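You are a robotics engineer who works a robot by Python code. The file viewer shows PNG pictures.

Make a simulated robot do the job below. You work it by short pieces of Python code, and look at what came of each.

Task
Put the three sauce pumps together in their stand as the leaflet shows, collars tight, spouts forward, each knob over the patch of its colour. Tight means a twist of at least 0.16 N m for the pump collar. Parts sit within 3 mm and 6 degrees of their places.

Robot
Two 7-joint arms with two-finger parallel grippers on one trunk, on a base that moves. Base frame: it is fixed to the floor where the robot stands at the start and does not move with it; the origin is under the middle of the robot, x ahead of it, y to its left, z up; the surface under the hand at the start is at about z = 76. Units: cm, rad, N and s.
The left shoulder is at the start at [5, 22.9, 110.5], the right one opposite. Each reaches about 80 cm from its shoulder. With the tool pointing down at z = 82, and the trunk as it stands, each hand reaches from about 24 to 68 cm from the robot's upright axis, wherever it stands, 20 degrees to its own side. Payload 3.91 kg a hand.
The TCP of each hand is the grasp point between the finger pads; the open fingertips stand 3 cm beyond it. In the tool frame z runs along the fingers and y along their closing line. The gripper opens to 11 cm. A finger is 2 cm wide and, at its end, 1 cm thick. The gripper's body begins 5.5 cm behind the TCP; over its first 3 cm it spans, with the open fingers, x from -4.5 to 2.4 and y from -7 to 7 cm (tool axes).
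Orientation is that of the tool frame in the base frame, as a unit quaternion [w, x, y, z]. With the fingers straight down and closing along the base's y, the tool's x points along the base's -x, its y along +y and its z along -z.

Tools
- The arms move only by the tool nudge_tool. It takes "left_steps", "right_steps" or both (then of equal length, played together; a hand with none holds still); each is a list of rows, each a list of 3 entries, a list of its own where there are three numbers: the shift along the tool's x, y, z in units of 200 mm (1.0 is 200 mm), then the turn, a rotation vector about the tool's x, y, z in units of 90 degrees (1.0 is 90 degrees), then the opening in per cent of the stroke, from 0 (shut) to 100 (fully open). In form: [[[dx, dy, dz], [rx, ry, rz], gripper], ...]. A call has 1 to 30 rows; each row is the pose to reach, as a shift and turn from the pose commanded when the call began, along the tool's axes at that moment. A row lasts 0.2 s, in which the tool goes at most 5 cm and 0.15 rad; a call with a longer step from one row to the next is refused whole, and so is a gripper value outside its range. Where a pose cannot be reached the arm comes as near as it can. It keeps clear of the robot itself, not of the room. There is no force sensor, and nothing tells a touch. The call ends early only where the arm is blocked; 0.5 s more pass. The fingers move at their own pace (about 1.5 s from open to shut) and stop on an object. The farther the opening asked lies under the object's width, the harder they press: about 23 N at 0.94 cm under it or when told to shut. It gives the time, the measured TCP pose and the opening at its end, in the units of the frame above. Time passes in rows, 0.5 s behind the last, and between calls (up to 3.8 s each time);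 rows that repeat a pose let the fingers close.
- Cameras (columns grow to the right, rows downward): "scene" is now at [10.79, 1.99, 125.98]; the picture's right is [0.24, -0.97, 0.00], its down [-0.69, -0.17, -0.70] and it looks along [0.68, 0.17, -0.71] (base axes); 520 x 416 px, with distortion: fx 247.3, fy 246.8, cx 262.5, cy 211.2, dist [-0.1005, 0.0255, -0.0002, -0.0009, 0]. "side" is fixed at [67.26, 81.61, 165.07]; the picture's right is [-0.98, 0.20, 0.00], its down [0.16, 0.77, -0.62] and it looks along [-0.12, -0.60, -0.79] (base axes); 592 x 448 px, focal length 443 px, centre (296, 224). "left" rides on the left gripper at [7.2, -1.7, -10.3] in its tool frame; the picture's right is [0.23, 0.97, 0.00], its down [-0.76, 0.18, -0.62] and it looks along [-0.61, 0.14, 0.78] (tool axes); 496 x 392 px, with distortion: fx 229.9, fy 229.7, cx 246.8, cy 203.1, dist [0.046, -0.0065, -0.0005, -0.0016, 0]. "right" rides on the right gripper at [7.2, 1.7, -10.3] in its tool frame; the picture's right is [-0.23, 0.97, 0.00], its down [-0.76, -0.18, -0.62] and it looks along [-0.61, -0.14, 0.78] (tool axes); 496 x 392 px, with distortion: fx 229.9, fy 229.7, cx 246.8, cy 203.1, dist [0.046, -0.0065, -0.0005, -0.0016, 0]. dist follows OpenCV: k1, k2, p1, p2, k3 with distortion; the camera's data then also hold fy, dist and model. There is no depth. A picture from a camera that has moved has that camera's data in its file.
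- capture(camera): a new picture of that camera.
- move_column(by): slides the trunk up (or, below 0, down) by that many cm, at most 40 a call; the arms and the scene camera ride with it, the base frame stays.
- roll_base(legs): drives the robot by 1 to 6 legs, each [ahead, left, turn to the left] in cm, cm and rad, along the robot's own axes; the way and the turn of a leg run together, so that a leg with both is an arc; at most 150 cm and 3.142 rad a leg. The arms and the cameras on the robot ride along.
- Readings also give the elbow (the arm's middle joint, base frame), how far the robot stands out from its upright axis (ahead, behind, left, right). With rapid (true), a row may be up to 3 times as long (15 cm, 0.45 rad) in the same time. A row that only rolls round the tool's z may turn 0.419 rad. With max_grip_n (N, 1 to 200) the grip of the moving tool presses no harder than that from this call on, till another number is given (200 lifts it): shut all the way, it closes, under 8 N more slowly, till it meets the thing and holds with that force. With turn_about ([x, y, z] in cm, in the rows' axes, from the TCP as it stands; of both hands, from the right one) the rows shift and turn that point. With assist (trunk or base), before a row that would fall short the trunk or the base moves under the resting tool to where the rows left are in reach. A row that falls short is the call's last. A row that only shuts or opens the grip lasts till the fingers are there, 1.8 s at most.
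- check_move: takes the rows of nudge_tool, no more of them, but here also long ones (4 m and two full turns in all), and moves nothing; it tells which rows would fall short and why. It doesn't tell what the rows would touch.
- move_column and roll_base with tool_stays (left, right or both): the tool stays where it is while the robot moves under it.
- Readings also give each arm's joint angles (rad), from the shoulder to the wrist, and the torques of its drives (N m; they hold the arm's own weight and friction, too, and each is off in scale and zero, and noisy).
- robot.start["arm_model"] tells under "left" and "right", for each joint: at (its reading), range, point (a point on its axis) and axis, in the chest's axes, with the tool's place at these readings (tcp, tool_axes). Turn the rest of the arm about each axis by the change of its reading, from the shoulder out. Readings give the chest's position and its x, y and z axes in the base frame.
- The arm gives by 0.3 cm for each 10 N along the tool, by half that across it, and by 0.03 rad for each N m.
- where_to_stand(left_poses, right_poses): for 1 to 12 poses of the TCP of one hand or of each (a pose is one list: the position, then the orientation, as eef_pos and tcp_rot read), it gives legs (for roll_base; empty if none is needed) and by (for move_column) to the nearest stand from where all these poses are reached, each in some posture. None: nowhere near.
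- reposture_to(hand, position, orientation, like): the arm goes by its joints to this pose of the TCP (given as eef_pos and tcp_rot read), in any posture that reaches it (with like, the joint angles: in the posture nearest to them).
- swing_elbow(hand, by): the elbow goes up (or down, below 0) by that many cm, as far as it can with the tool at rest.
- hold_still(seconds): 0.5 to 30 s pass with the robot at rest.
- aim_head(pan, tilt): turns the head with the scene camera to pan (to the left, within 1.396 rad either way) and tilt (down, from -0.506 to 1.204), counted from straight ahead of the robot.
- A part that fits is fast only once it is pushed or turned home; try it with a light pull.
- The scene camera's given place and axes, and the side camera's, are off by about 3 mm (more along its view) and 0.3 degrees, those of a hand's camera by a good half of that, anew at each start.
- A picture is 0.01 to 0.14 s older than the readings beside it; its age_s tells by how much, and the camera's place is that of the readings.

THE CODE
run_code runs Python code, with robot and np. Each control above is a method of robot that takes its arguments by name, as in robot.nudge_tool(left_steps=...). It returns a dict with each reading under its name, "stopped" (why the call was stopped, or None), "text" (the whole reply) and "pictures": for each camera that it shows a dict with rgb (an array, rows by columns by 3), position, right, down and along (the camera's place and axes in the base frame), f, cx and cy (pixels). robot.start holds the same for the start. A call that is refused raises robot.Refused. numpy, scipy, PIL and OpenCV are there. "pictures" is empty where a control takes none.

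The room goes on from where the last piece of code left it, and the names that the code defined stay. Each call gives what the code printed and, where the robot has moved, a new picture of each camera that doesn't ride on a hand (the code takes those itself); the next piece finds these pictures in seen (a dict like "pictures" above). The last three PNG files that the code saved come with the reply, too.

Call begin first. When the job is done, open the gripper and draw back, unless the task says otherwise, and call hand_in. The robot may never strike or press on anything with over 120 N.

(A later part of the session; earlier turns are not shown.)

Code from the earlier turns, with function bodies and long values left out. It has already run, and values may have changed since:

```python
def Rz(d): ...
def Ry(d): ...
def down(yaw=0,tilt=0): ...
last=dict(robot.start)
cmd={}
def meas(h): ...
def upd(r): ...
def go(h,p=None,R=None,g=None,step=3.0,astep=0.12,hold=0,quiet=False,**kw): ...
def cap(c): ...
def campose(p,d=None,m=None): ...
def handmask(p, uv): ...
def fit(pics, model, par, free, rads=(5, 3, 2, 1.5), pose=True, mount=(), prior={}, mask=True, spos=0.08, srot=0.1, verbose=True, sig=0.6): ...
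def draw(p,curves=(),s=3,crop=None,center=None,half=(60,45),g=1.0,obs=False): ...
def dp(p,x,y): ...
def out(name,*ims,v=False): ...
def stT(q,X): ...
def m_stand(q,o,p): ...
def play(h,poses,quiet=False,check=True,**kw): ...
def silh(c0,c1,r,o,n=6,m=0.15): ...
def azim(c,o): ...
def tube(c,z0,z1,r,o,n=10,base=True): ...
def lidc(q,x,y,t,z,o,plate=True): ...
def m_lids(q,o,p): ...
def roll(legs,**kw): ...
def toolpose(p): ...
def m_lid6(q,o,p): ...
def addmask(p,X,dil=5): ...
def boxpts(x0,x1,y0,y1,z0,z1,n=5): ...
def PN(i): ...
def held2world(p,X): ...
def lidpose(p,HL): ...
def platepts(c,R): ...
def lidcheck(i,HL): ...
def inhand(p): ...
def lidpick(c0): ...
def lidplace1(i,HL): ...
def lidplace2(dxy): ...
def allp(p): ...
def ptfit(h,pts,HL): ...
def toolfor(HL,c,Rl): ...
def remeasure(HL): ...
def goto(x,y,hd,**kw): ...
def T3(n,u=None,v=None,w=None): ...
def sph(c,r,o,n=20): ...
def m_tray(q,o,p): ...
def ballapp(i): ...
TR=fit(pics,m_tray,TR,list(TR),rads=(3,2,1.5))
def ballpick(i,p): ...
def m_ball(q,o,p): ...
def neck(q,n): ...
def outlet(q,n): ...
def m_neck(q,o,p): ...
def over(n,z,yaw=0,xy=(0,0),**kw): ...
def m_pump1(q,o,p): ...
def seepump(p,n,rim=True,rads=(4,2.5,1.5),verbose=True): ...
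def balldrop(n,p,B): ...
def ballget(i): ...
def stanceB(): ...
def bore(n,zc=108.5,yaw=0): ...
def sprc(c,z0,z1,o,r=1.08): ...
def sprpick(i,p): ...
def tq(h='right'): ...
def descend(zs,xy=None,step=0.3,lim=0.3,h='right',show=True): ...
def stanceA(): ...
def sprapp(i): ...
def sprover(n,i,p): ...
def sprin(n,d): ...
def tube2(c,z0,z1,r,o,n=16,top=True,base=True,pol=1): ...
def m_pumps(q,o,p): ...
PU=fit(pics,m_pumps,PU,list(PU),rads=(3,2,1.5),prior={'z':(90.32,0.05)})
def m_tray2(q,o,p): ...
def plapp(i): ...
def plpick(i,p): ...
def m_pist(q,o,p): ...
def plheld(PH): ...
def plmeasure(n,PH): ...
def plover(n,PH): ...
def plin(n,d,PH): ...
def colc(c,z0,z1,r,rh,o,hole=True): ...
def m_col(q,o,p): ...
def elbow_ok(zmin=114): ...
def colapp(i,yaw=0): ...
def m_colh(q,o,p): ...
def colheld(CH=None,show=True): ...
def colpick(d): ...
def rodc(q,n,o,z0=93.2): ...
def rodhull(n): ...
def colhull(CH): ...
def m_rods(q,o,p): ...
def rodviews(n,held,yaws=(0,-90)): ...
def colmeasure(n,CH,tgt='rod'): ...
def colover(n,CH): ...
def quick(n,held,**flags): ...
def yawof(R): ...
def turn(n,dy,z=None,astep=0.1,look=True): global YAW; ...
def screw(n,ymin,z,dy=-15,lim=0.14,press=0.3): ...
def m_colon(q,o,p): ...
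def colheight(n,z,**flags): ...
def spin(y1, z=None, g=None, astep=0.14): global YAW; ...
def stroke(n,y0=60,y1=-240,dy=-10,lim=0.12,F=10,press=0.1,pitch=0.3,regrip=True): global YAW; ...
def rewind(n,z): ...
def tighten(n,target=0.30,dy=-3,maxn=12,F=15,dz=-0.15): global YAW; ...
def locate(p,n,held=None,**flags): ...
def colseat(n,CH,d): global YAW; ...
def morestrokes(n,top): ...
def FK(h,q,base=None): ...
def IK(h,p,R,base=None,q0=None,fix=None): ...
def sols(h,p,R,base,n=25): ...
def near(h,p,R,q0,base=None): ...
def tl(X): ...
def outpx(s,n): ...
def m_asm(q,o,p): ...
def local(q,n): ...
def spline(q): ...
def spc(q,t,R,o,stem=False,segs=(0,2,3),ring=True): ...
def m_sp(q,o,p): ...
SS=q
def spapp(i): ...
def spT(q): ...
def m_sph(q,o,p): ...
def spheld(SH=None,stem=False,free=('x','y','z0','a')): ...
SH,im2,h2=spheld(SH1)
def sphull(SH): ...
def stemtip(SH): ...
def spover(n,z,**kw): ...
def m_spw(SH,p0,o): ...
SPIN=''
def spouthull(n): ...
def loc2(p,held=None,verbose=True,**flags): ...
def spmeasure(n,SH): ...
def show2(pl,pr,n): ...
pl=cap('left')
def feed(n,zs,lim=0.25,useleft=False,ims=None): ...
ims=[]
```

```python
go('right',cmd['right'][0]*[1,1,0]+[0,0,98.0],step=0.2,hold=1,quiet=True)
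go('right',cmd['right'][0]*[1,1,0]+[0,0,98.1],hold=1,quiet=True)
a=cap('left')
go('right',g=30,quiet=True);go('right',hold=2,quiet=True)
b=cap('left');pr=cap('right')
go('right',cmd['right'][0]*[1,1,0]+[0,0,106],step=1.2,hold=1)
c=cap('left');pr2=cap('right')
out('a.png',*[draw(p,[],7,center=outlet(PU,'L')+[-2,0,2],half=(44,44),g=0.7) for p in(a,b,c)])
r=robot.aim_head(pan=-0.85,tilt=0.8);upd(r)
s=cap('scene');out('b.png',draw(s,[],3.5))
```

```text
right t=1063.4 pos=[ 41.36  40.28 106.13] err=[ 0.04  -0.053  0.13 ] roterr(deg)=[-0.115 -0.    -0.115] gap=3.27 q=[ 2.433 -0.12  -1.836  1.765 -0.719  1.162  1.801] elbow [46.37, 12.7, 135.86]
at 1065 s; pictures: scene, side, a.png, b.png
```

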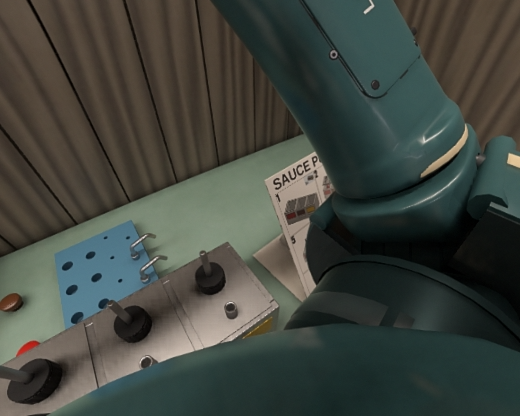

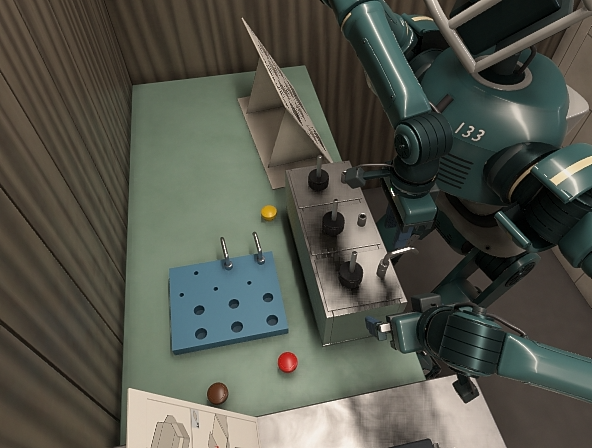

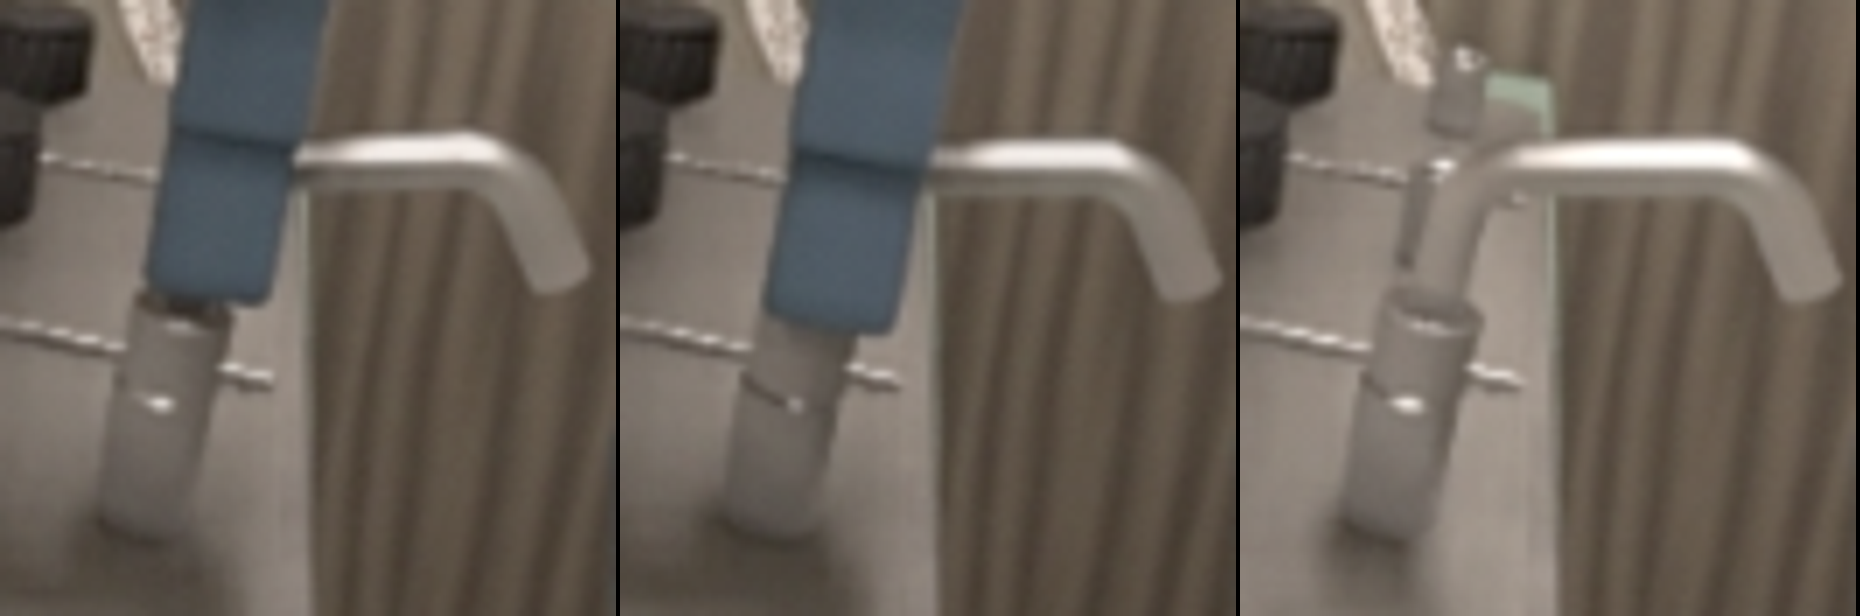

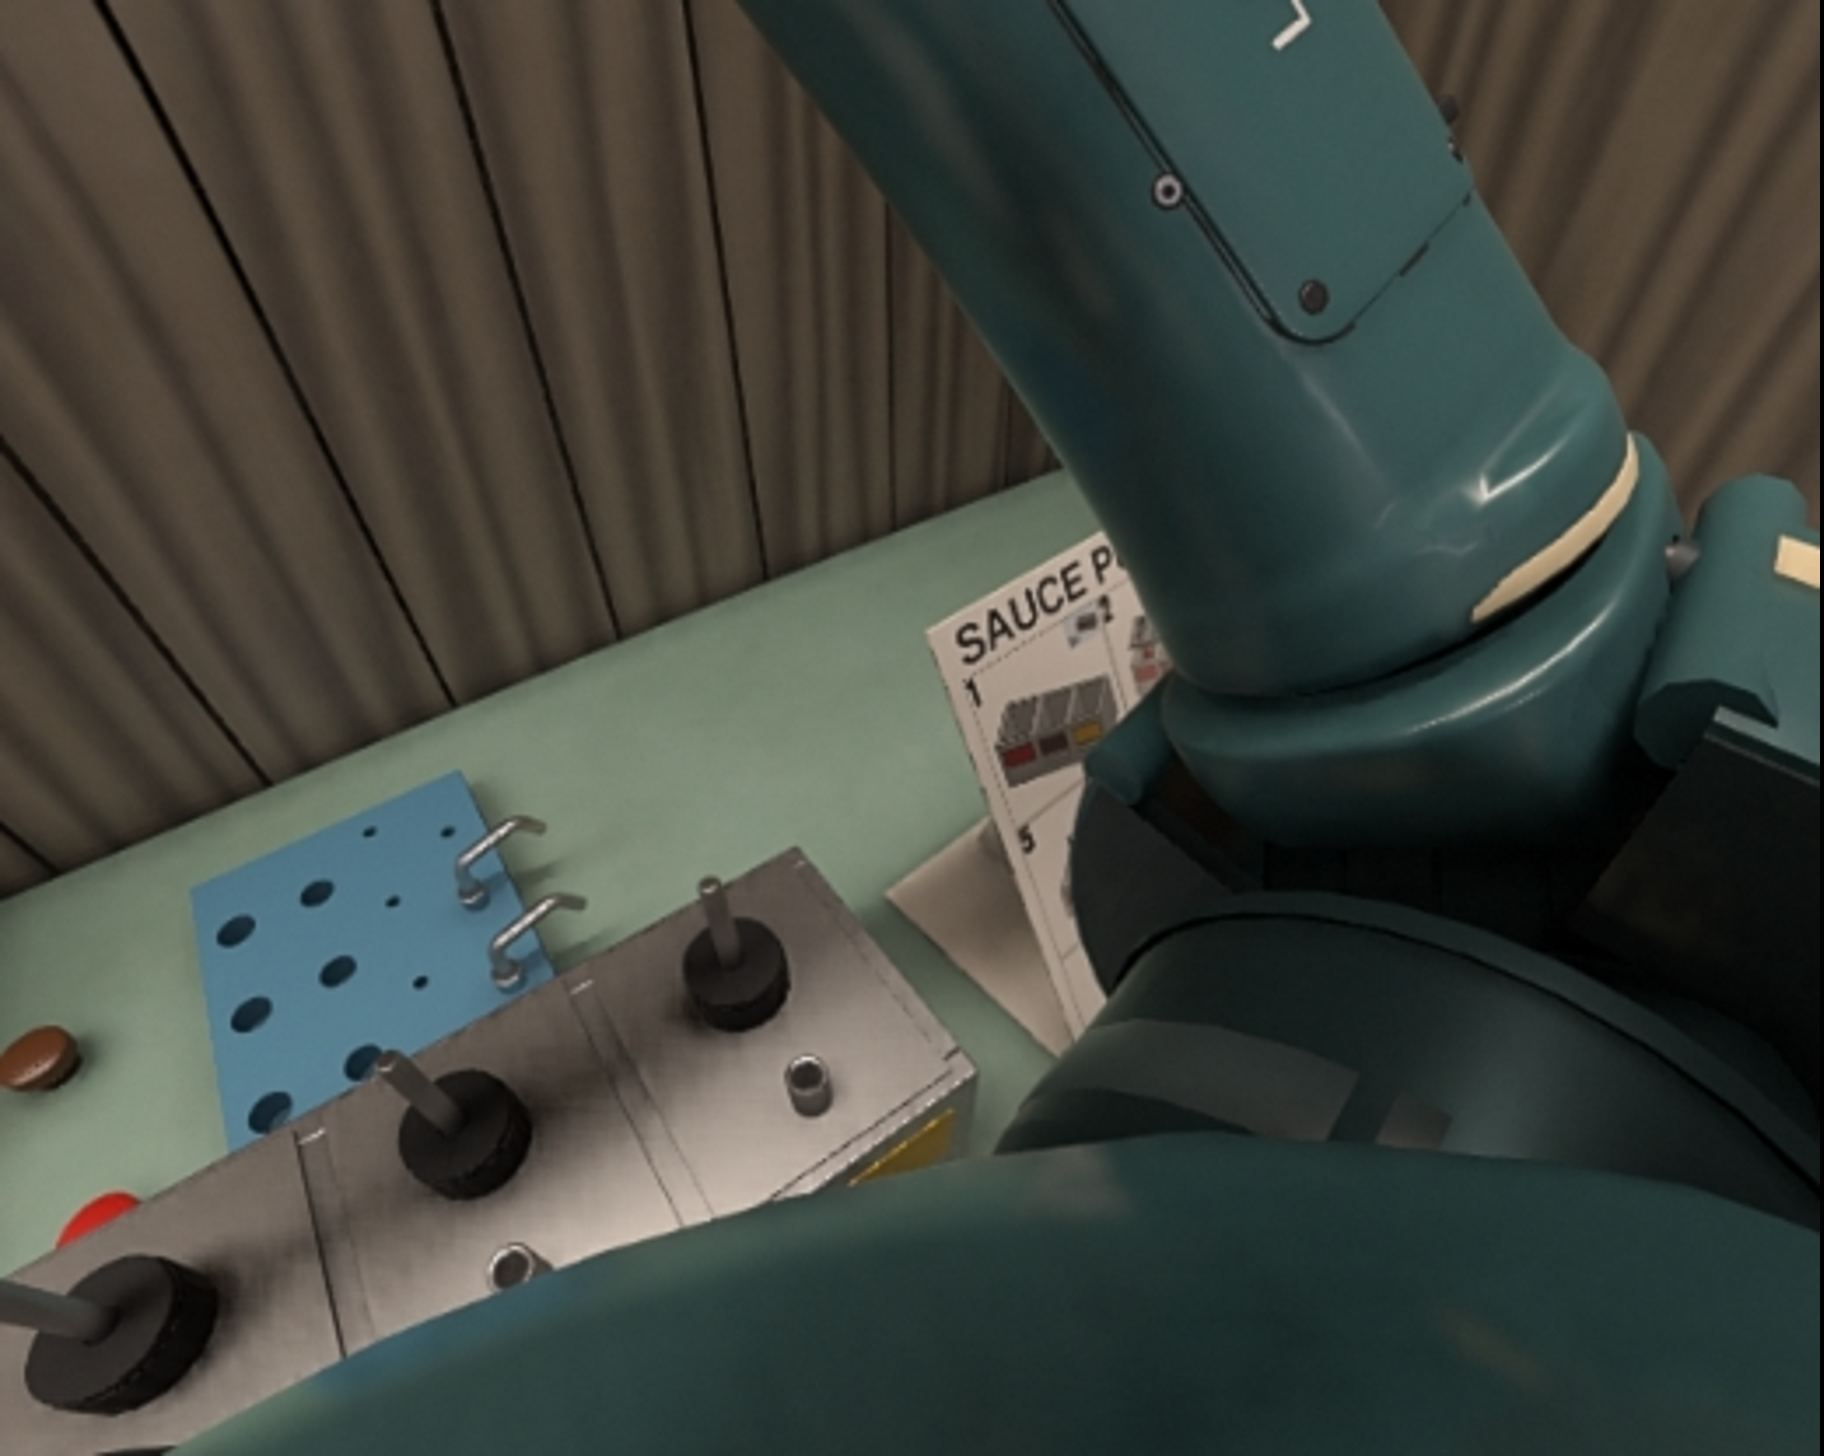

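```python
def m_spp(q,o,p):
    R=Rz(q['a'])@Ry(q['ty']);return spc(q,np.array([q['x'],q['y'],q['z0']]),R,o,segs=(0,2,3),ring=False)
def spcheck(n,ps,free=('a',)):
    global SPIN
    if n not in SPIN: SPIN+=n
    for p in ps:
        p.pop('mask',None);loc2(p,noout=SPIN);p.pop('mask',None)
    o=outlet(PU,n)
    q=fit(ps,m_spp,dict(SS,x=o[0],y=o[1],z0=92.95,a=180,ty=0),list(free),rads=(4,3,2,1.5),pose=False,prior={k:v for k,v in{'x':(o[0],0.05),'y':(o[1],0.05)}.items() if k in free})
    out('c.png',*[draw(p,m_spp(q,campose(p)[0],p),7,center=o+[-2,0,3],half=(44,50),g=0.7) for p in ps]);return q
q=spcheck('L',[pr2,c],('a','ty','x','y','z0'))
r=robot.aim_head(pan=-0.1,tilt=0.85);upd(r)
go('right',cmd['right'][0]*[1,1,0]+[0,0,108],quiet=True)
go('right',[66,27,106],down(-100,0),quiet=True);elbow_ok()
SLEFT=(1,2)
d=spapp(2)
```

```text
located: n=93 med=0.24 d= [ 0.064  0.139  0.021 -0.134  0.11   0.032] true-cmd [0.049 0.006 0.136] rot [-0.16   0.154 -0.085]
  located: n=105 med=0.35 d= [-0.114 -0.262 -0.09   0.184  0.052  0.046] true-cmd [-0.044 -0.174 -0.019] rot [ 0.068  0.135 -0.072]
a=182.325(0.665) ty=3.667(0.945) x=41.630(0.039) y=40.207(0.031) z0=92.969(0.061)
   right 17 med|e|=0.22 [ 0.064  0.139  0.021 -0.134  0.11   0.032]
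   left 29 med|e|=0.16 [-0.114 -0.262 -0.09   0.184  0.052  0.046]
right t=1073.0 pos=[71.29 24.4  87.51] err=[ 0.02  -0.137  0.01 ] roterr(deg)=[-0.408  0.063  0.07 ] gap=3.56 q=[ 1.71   0.4   -1.99   1.41  -1.377  1.243 -0.485] elbow [58.7, -0.52, 116.12]
x2=71.230(0.013) y2=24.957(0.022) a2=-84.613(0.334)
   right 50 med|e|=0.16 [0. 0. 0. 0. 0. 0.]
to go [ 0.083  0.08  -3.965]
at 1073 s; pictures: scene, side, c.png, a.png
```

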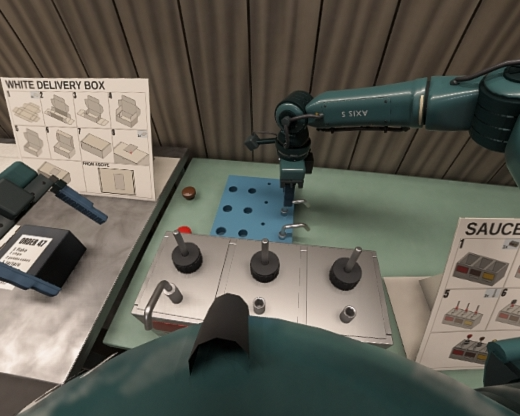

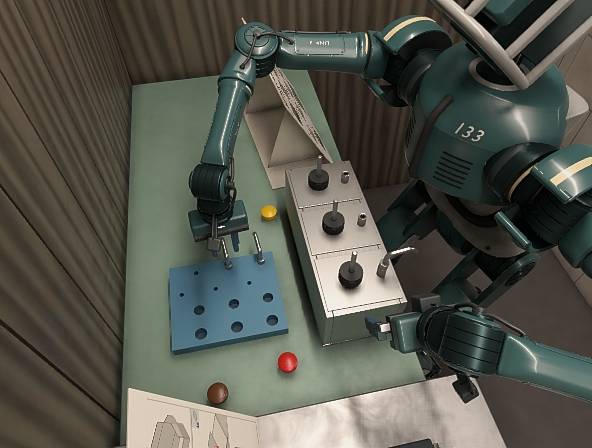

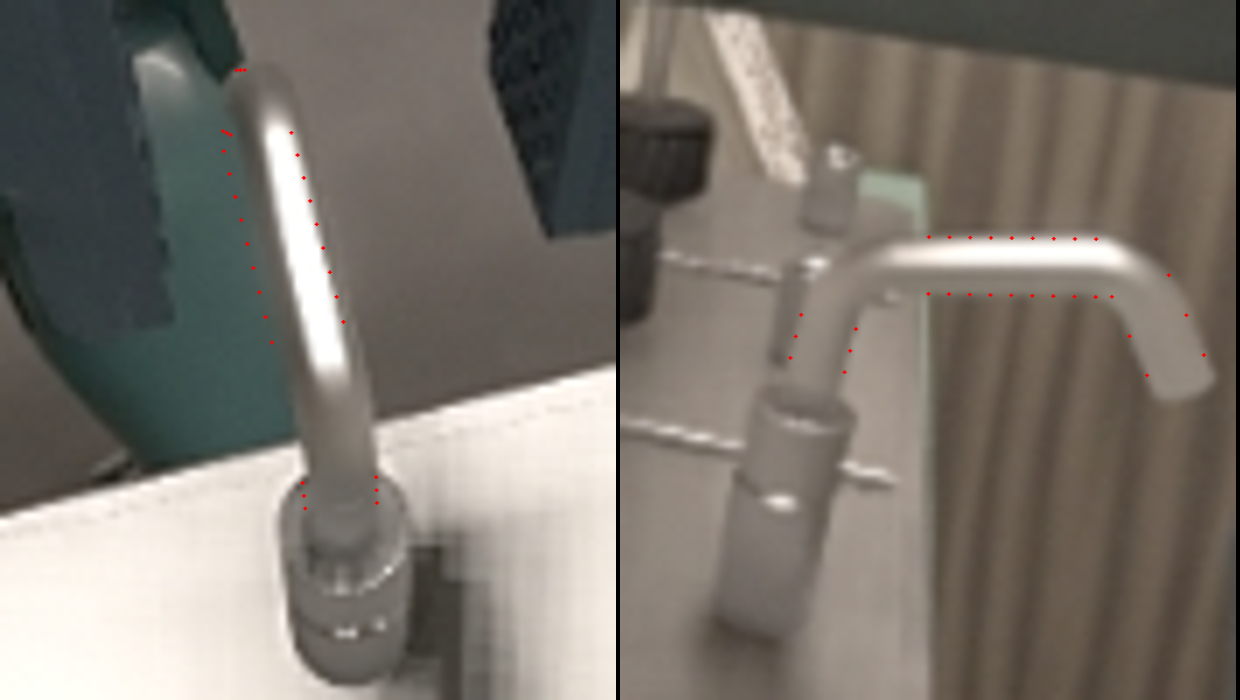

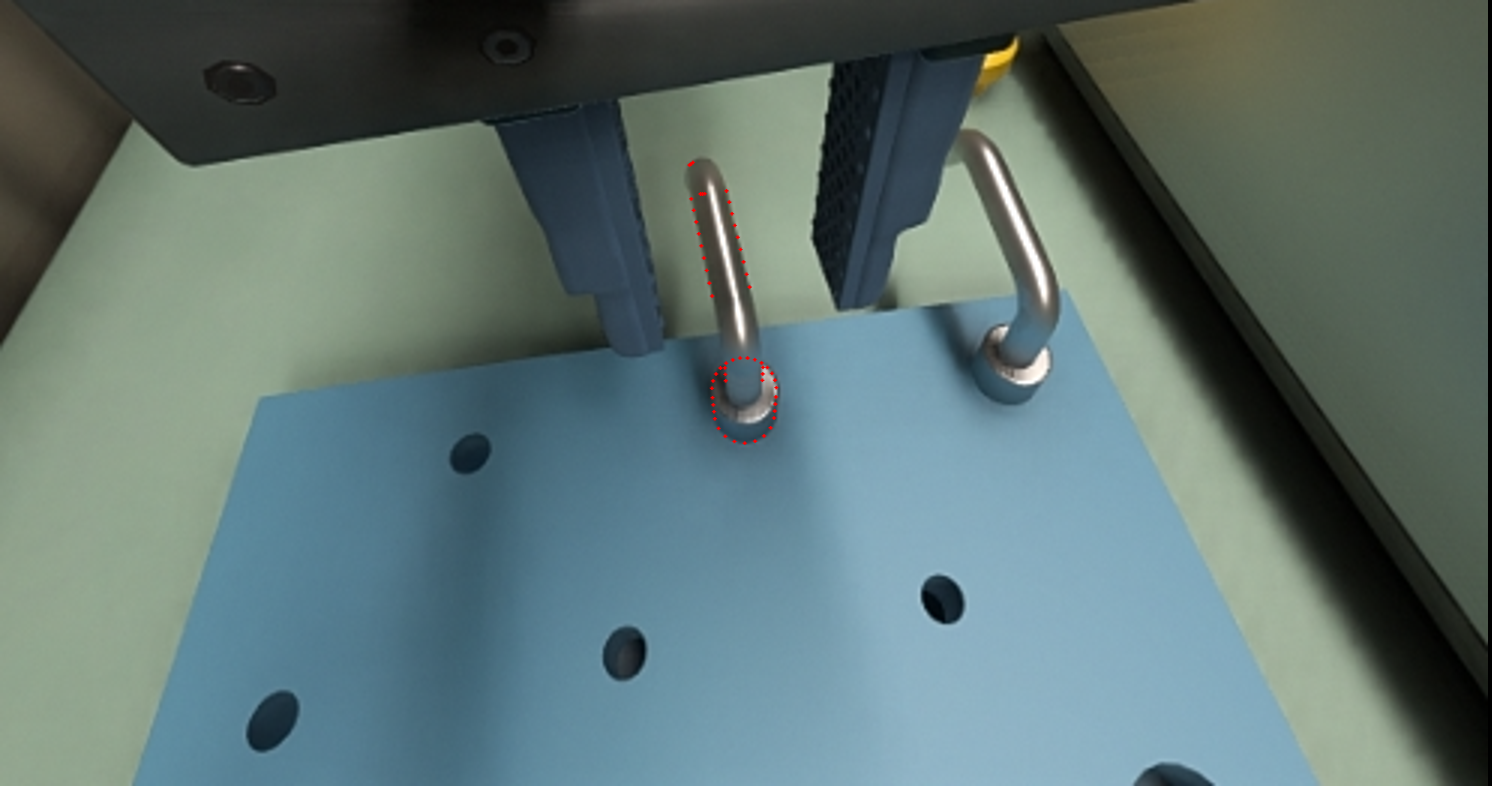

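```python
def sppick(d,i):
    go('right',cmd['right'][0]+[d[0],d[1],d[2]+1.35],step=0.8,quiet=True);elbow_ok(113)
    go('right',cmd['right'][0]-[0,0,1.2],step=0.5,hold=1)
    p=cap('right');p['sps']=SLEFT
    fit([p],lambda q,o,pp:m_tray2(TR,o,pp)+m_sp(SS,o,pp),{},[],rads=(3,2,1.5),spos=0.2,srot=0.15)
    t=toolpose(p)[0];z0=SS['z']-t[2];print('true tcp',t,'z0',z0)
    imt=draw(p,m_tray2(TR,campose(p)[0],p)+m_sp(SS,campose(p)[0],p),3)
    SH0,im0,h0=spheld(dict(SS,x=-0.3,y=0,z0=z0,rx=0,ry=0,a=0,ls=1.95,rs=0.48))
    go('right',g=0,max_grip_n=25,quiet=True);go('right',hold=2)
    go('right',cmd['right'][0]+[0,0,1],step=0.3,quiet=True)
    go('right',cmd['right'][0]+[0,0,7],step=0.8,hold=1)
    SH,im2,h2=spheld(dict(SH0,z0=z0))
    out('a.png',im0,im2);out('b.png',imt);return SH
SH=sppick(d,2)
```

```text
right t=1075.1 pos=[71.48 24.66 83.67] err=[ 0.127  0.043 -0.015] roterr(deg)=[-0.409  0.063 -0.007] gap=3.56 q=[ 1.637  0.375 -2.009  1.367 -1.417  1.185 -0.489] elbow [58.67, -0.05, 113.75]

   right 92 med|e|=0.19 [-0.131  0.075  0.043 -0.124 -0.112 -0.161]
true tcp [71.286 24.602 83.746] z0 -5.123469811687869
x=-0.304(0.035) y=-0.018(0.016) z0=-5.138(0.076) a=0.087(0.362)
   right 33 med|e|=0.16 [0. 0. 0. 0. 0. 0.]
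right t=1076.8 pos=[71.47 24.66 83.66] err=[ 0.117  0.043 -0.025] roterr(deg)=[-0.409  0.063 -0.007] gap=0.88 q=[ 1.637  0.375 -2.009  1.367 -1.417  1.185 -0.49 ] elbow [58.96, -0.15, 114.01]
right t=1080.3 pos=[71.38 24.66 91.78] err=[0.027 0.043 0.095] roterr(deg)=[-0.409  0.063 -0.007] gap=0.88 q=[ 1.77   0.412 -1.939  1.421 -1.342  1.325 -0.49 ] elbow [58.55, -1.28, 117.7]
x=-0.345(0.036) y=0.002(0.017) z0=-5.120(0.078) a=0.409(0.378)
   right 26 med|e|=0.18 [0. 0. 0. 0. 0. 0.]
at 1080 s; pictures: scene, side, a.png, b.png
```

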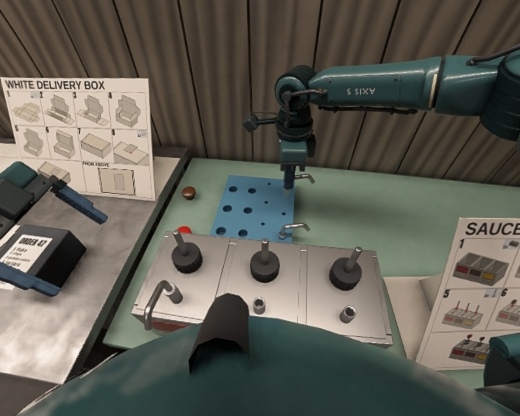

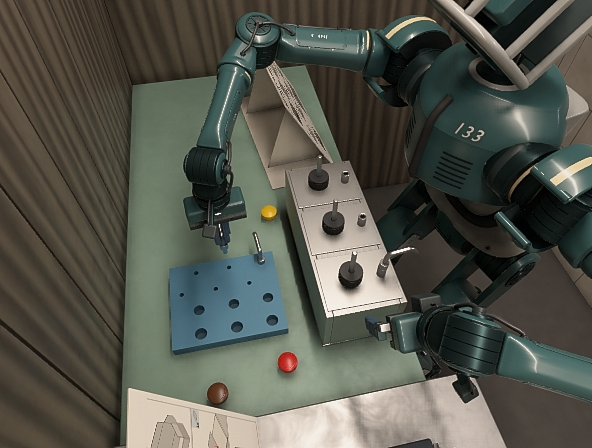

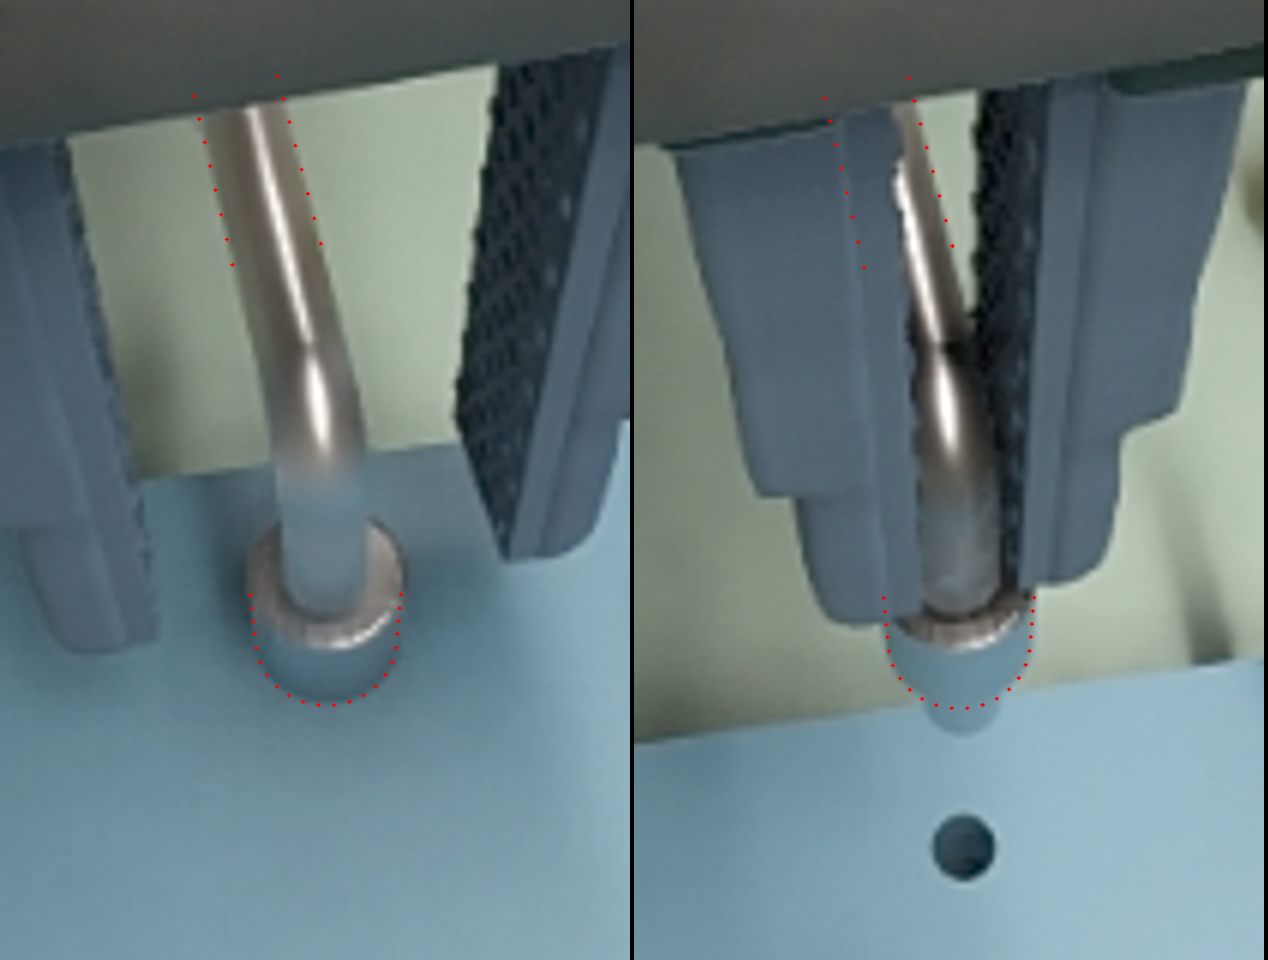

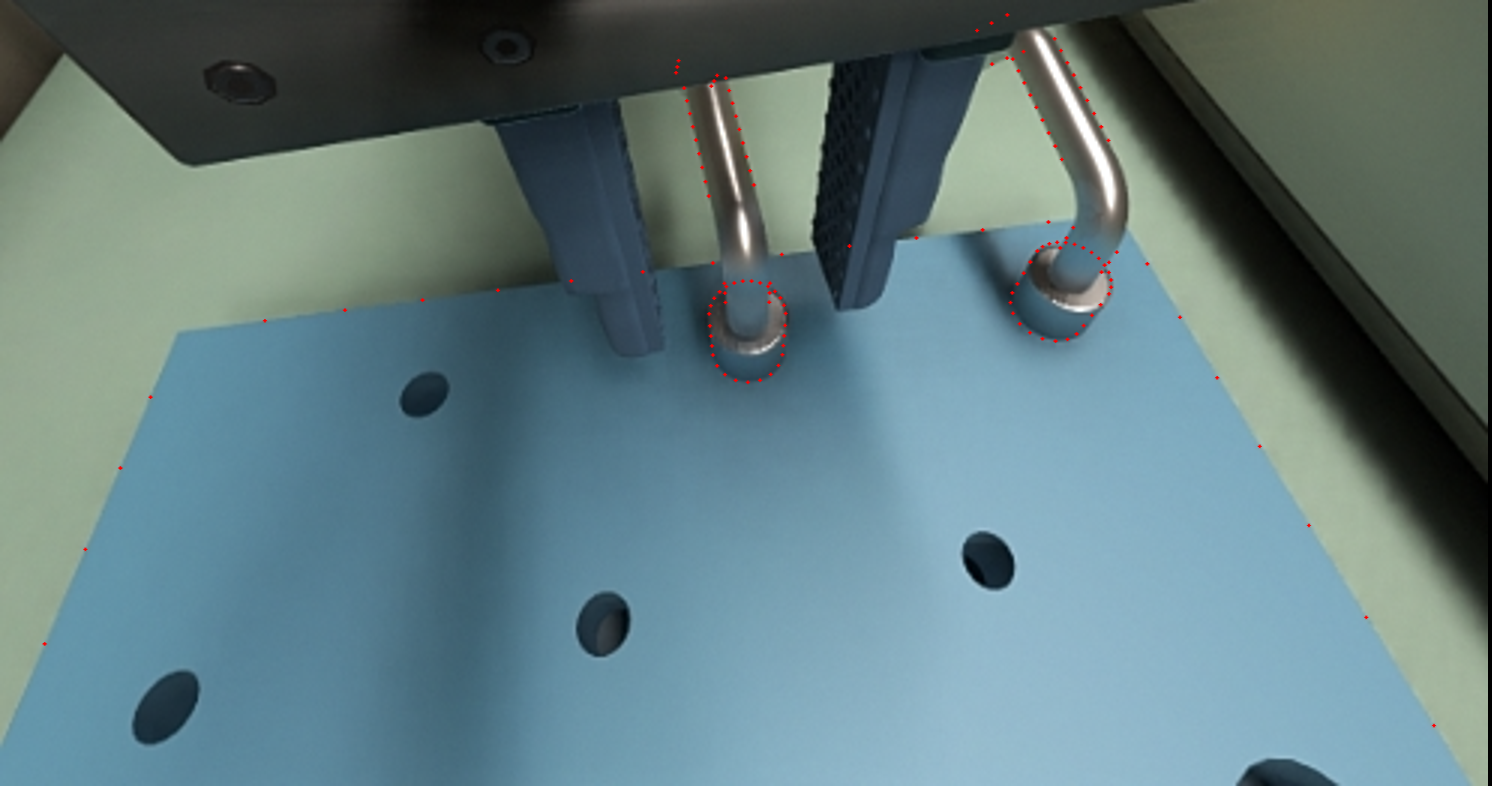

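```python
SH.update(x=-0.28,z0=-5.18)
def spabove(n):
    go('right',cmd['right'][0]*[1,1,0]+[0,0,100],quiet=True);elbow_ok()
    go('right',[60,26,109],down(-140,0),quiet=True);elbow_ok()
    spover(n,109,quiet=True);elbow_ok();spover(n,102.3,step=1.5,hold=1)
    d,b,pr=spmeasure(n,SH);assert np.abs(d).max()<0.5
    go('right',cmd['right'][0]+[*d,93.35-b[2]],step=0.5,hold=1)
    return spmeasure(n,SH)
go('left',cmd['left'][0]+[4.5,0,1],hold=1,quiet=True)
d,b,pr=spabove('M')
pl=cap('left');loc2(pl,pumps='LM',noout='L');show2(pl,pr,'M')
```

```text
right t=1088.0 pos=[ 41.55  27.24 102.36] err=[ 0.064 -0.115  0.06 ] roterr(deg)=[-0.344  0.115 -0.   ] gap=0.88 q=[ 2.468  0.225 -1.932  2.264 -0.86   1.018  1.883] elbow [48.31, 1.95, 136.12]
  located: n=155 med=0.31 d= [ 0.104 -0.09   0.055 -0.085  0.161  0.173] true-cmd [ 0.117 -0.115 -0.03 ] rot [-0.419  0.354  0.016]
tip [41.839 27.186 95.138] outlet [41.766 27.353 92.916] local [0.002 0.004] d [-0.071  0.171]
right t=1089.1 pos=[ 41.58  27.53 100.53] err=[0.165 0.004 0.018] roterr(deg)=[-0.344  0.115 -0.   ] gap=0.88 q=[ 2.447  0.187 -1.965  2.274 -0.906  0.963  1.913] elbow [48.6, 3.37, 135.74]
  located: n=133 med=0.29 d= [ 0.014 -0.047  0.072  0.008  0.119  0.085] true-cmd [ 0.163 -0.074  0.009] rot [-0.378  0.273  0.016]
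tip [41.824 27.404 93.389] outlet [41.766 27.353 92.916] local [-0.002  0.018] d [-0.06  -0.033]
  located: n=123 med=0.20 d= [-0.055 -0.323 -0.054  0.159  0.098  0.007] true-cmd [ 0.04  -0.176  0.004] rot [ 0.041  0.301 -0.134]
at 1089 s; pictures: scene, side, a.png
```

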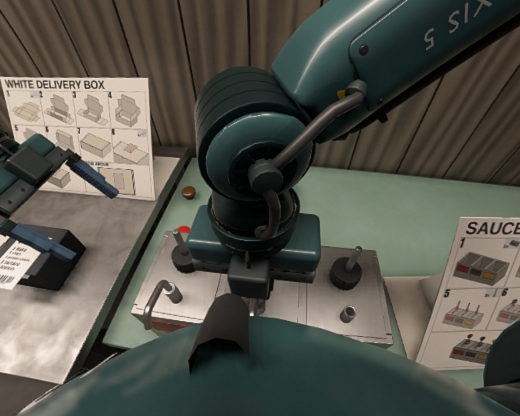

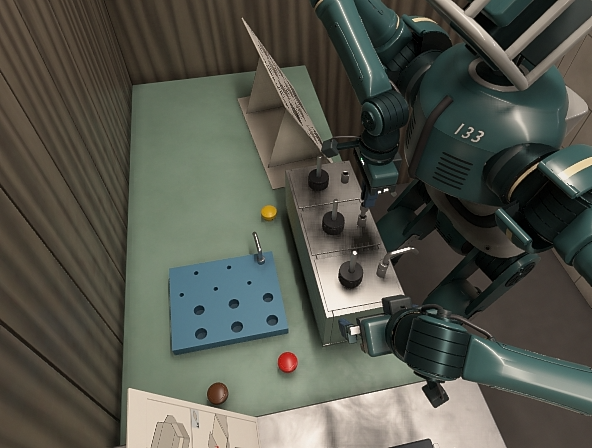

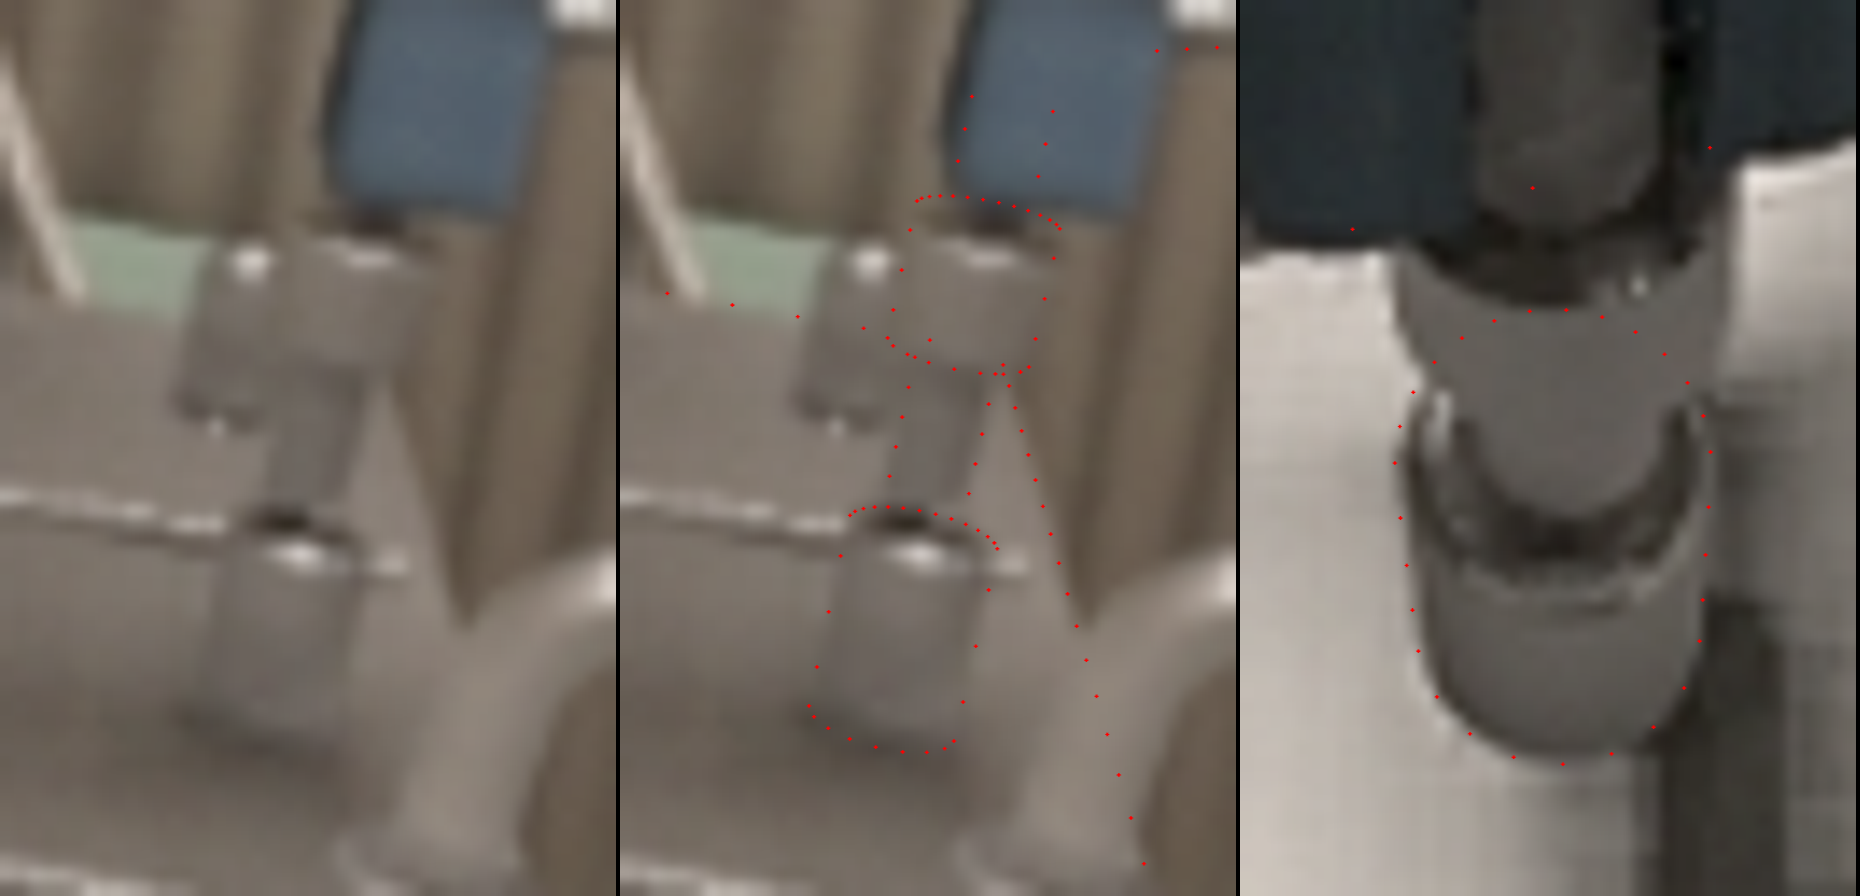

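```python
go('right',cmd['right'][0]+[*d,0],hold=1,quiet=True)
ims=[]
p=feed('M',[100.2,99.9,99.6,99.0,98.5,98.25,98.0,97.8,97.6],lim=0.36,useleft=True,ims=ims)
out('a.png',*ims[-5:])
```

```text
100.20 true [ 41.49  27.41 100.25] dev [0. 0. 0.] meas [ 0.18 -0.02  0.04] dtq [-0.13  0.12 -0.18  0.55 -0.11 -0.11  0.06] gap 0.88
99.90 true [41.36 27.4  99.93] dev [-0.13 -0.02 -0.02] meas [-0.05  0.07  0.07] dtq [-0.36 -0.21 -0.42 -0.03 -0.14  0.01 -0.02] gap 0.88
99.60 true [41.43 27.4  99.67] dev [-0.06 -0.02  0.01] meas [ 0.08 -0.09  0.06] dtq [-0.38 -0.98 -0.1   0.35 -0.05 -0.12  0.06] gap 0.88
99.00 true [41.48 27.4  99.09] dev [-0.02 -0.02  0.04] meas [ 0.08 -0.02  0.06] dtq [-0.43 -0.88 -0.35  0.64 -0.13 -0.12  0.06] gap 0.88
98.50 true [41.48 27.4  98.55] dev [-0.01 -0.01 -0.  ] meas [ 0.07 -0.08  0.11] dtq [-0.37 -0.8  -0.32  0.57 -0.13 -0.13  0.07] gap 0.88
98.25 true [41.49 27.4  98.27] dev [-0.   -0.01 -0.03] meas [ 0.12 -0.08 -0.06] dtq [-0.3  -0.58 -0.19  0.67 -0.09 -0.12  0.05] gap 0.88
98.00 true [41.5  27.4  98.11] dev [ 0.   -0.01  0.05] meas [0.1  0.03 0.19] dtq [-0.14 -0.65 -0.3   0.89 -0.12 -0.19  0.09] gap 0.88
97.80 true [41.5  27.41 98.1 ] dev [ 0.   -0.01  0.24] meas [0.1  0.04 0.38] dtq [-2.09 -2.37 -1.7   1.28 -0.22 -0.37  0.09] gap 0.88
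97.60 true [41.49 27.42 98.1 ] dev [0.   0.   0.45] meas [0.1  0.05 0.58] dtq [-2.27 -2.37 -1.87  1.55 -0.13 -0.35  0.02] gap 0.88
resistance
at 1096 s; pictures: scene, side, a.png
```

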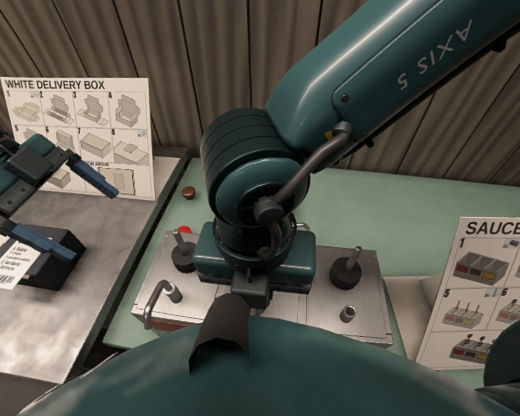

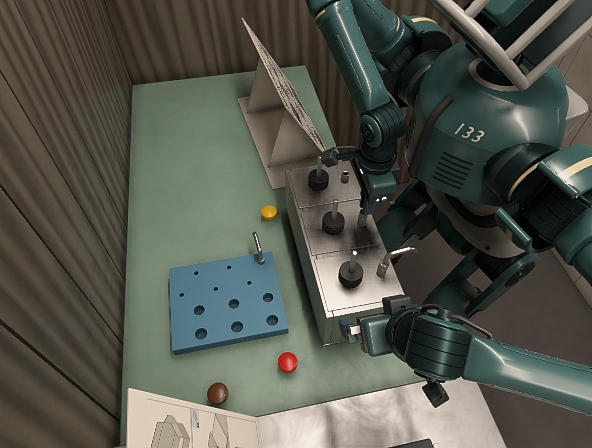

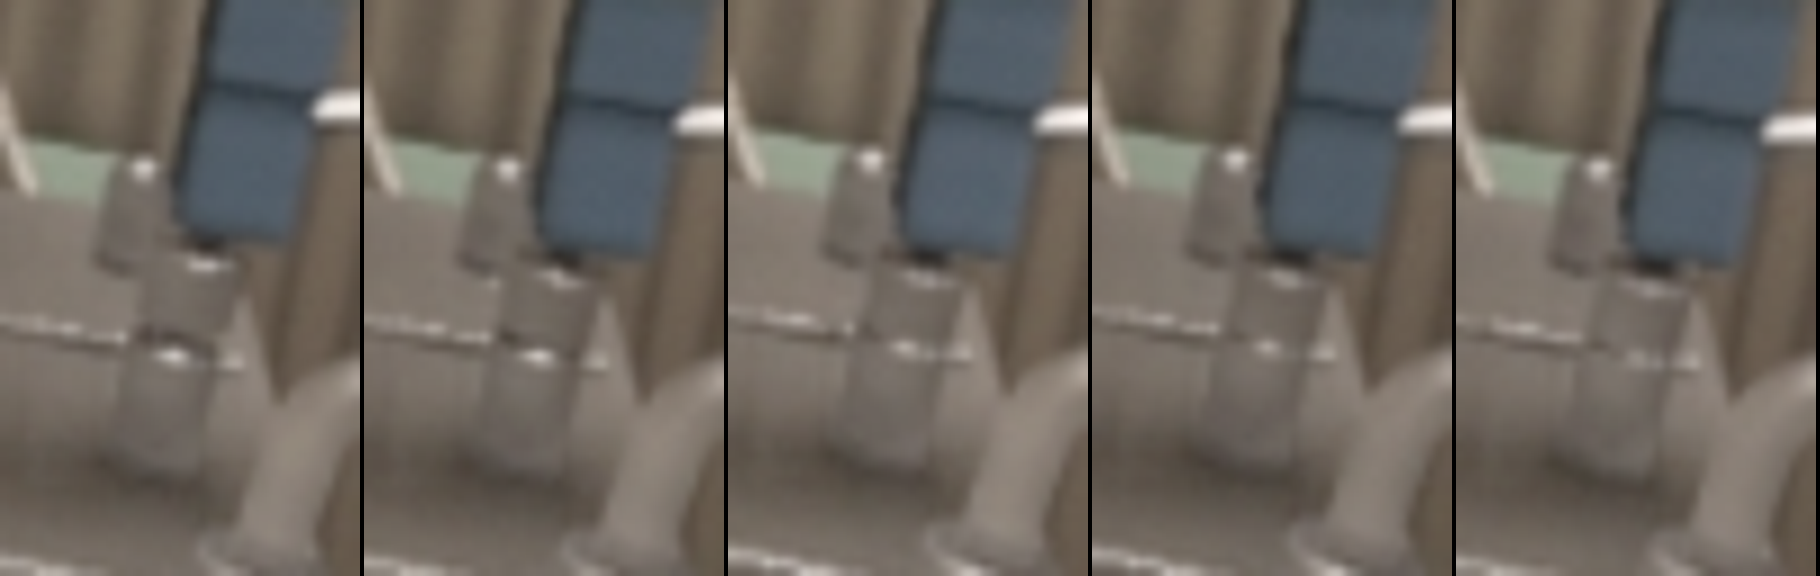

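```python
def sprelease(n):
    go('right',cmd['right'][0]*[1,1,0]+[0,0,98.0],step=0.2,hold=1,quiet=True)
    go('right',g=30,quiet=True);go('right',hold=2,quiet=True)
    go('right',cmd['right'][0]*[1,1,0]+[0,0,108],step=1.2,hold=1)
    return cap('right')
prM=sprelease('M');plM=cap('left');SPIN='LM'
out('b.png',draw(prM,[],3,g=0.7),draw(plM,[],6,center=[41,33,96],half=(40,60),g=0.7))
go('left',[44,64,110],down(270,0),quiet=True)
go('right',[64,25,106],down(-100,0),quiet=True);elbow_ok()
SLEFT=(1,)
d=spapp(1)
```

```text
right t=1100.2 pos=[ 41.39  27.54 107.99] err=[ 0.035  0.047 -0.01 ] roterr(deg)=[ 0.229  0.115 -0.   ] gap=3.27 q=[ 2.522  0.298 -1.819  2.183 -0.733  1.185  1.817] elbow [46.8, -0.33, 136.95]
right t=1107.8 pos=[63.93 24.47 87.61] err=[ 0.102 -0.071  0.11 ] roterr(deg)=[-0.247  0.07   0.183] gap=3.45 q=[ 1.761  0.461 -2.011  1.728 -1.449  1.203 -0.23 ] elbow [58.37, -2.66, 116.97]
x1=63.799(0.013) y1=24.944(0.022) a1=-84.598(0.348)
   right 48 med|e|=0.16 [0. 0. 0. 0. 0. 0.]
to go [-0.022  0.008 -3.947]
at 1108 s; pictures: scene, side, b.png, a.png
```

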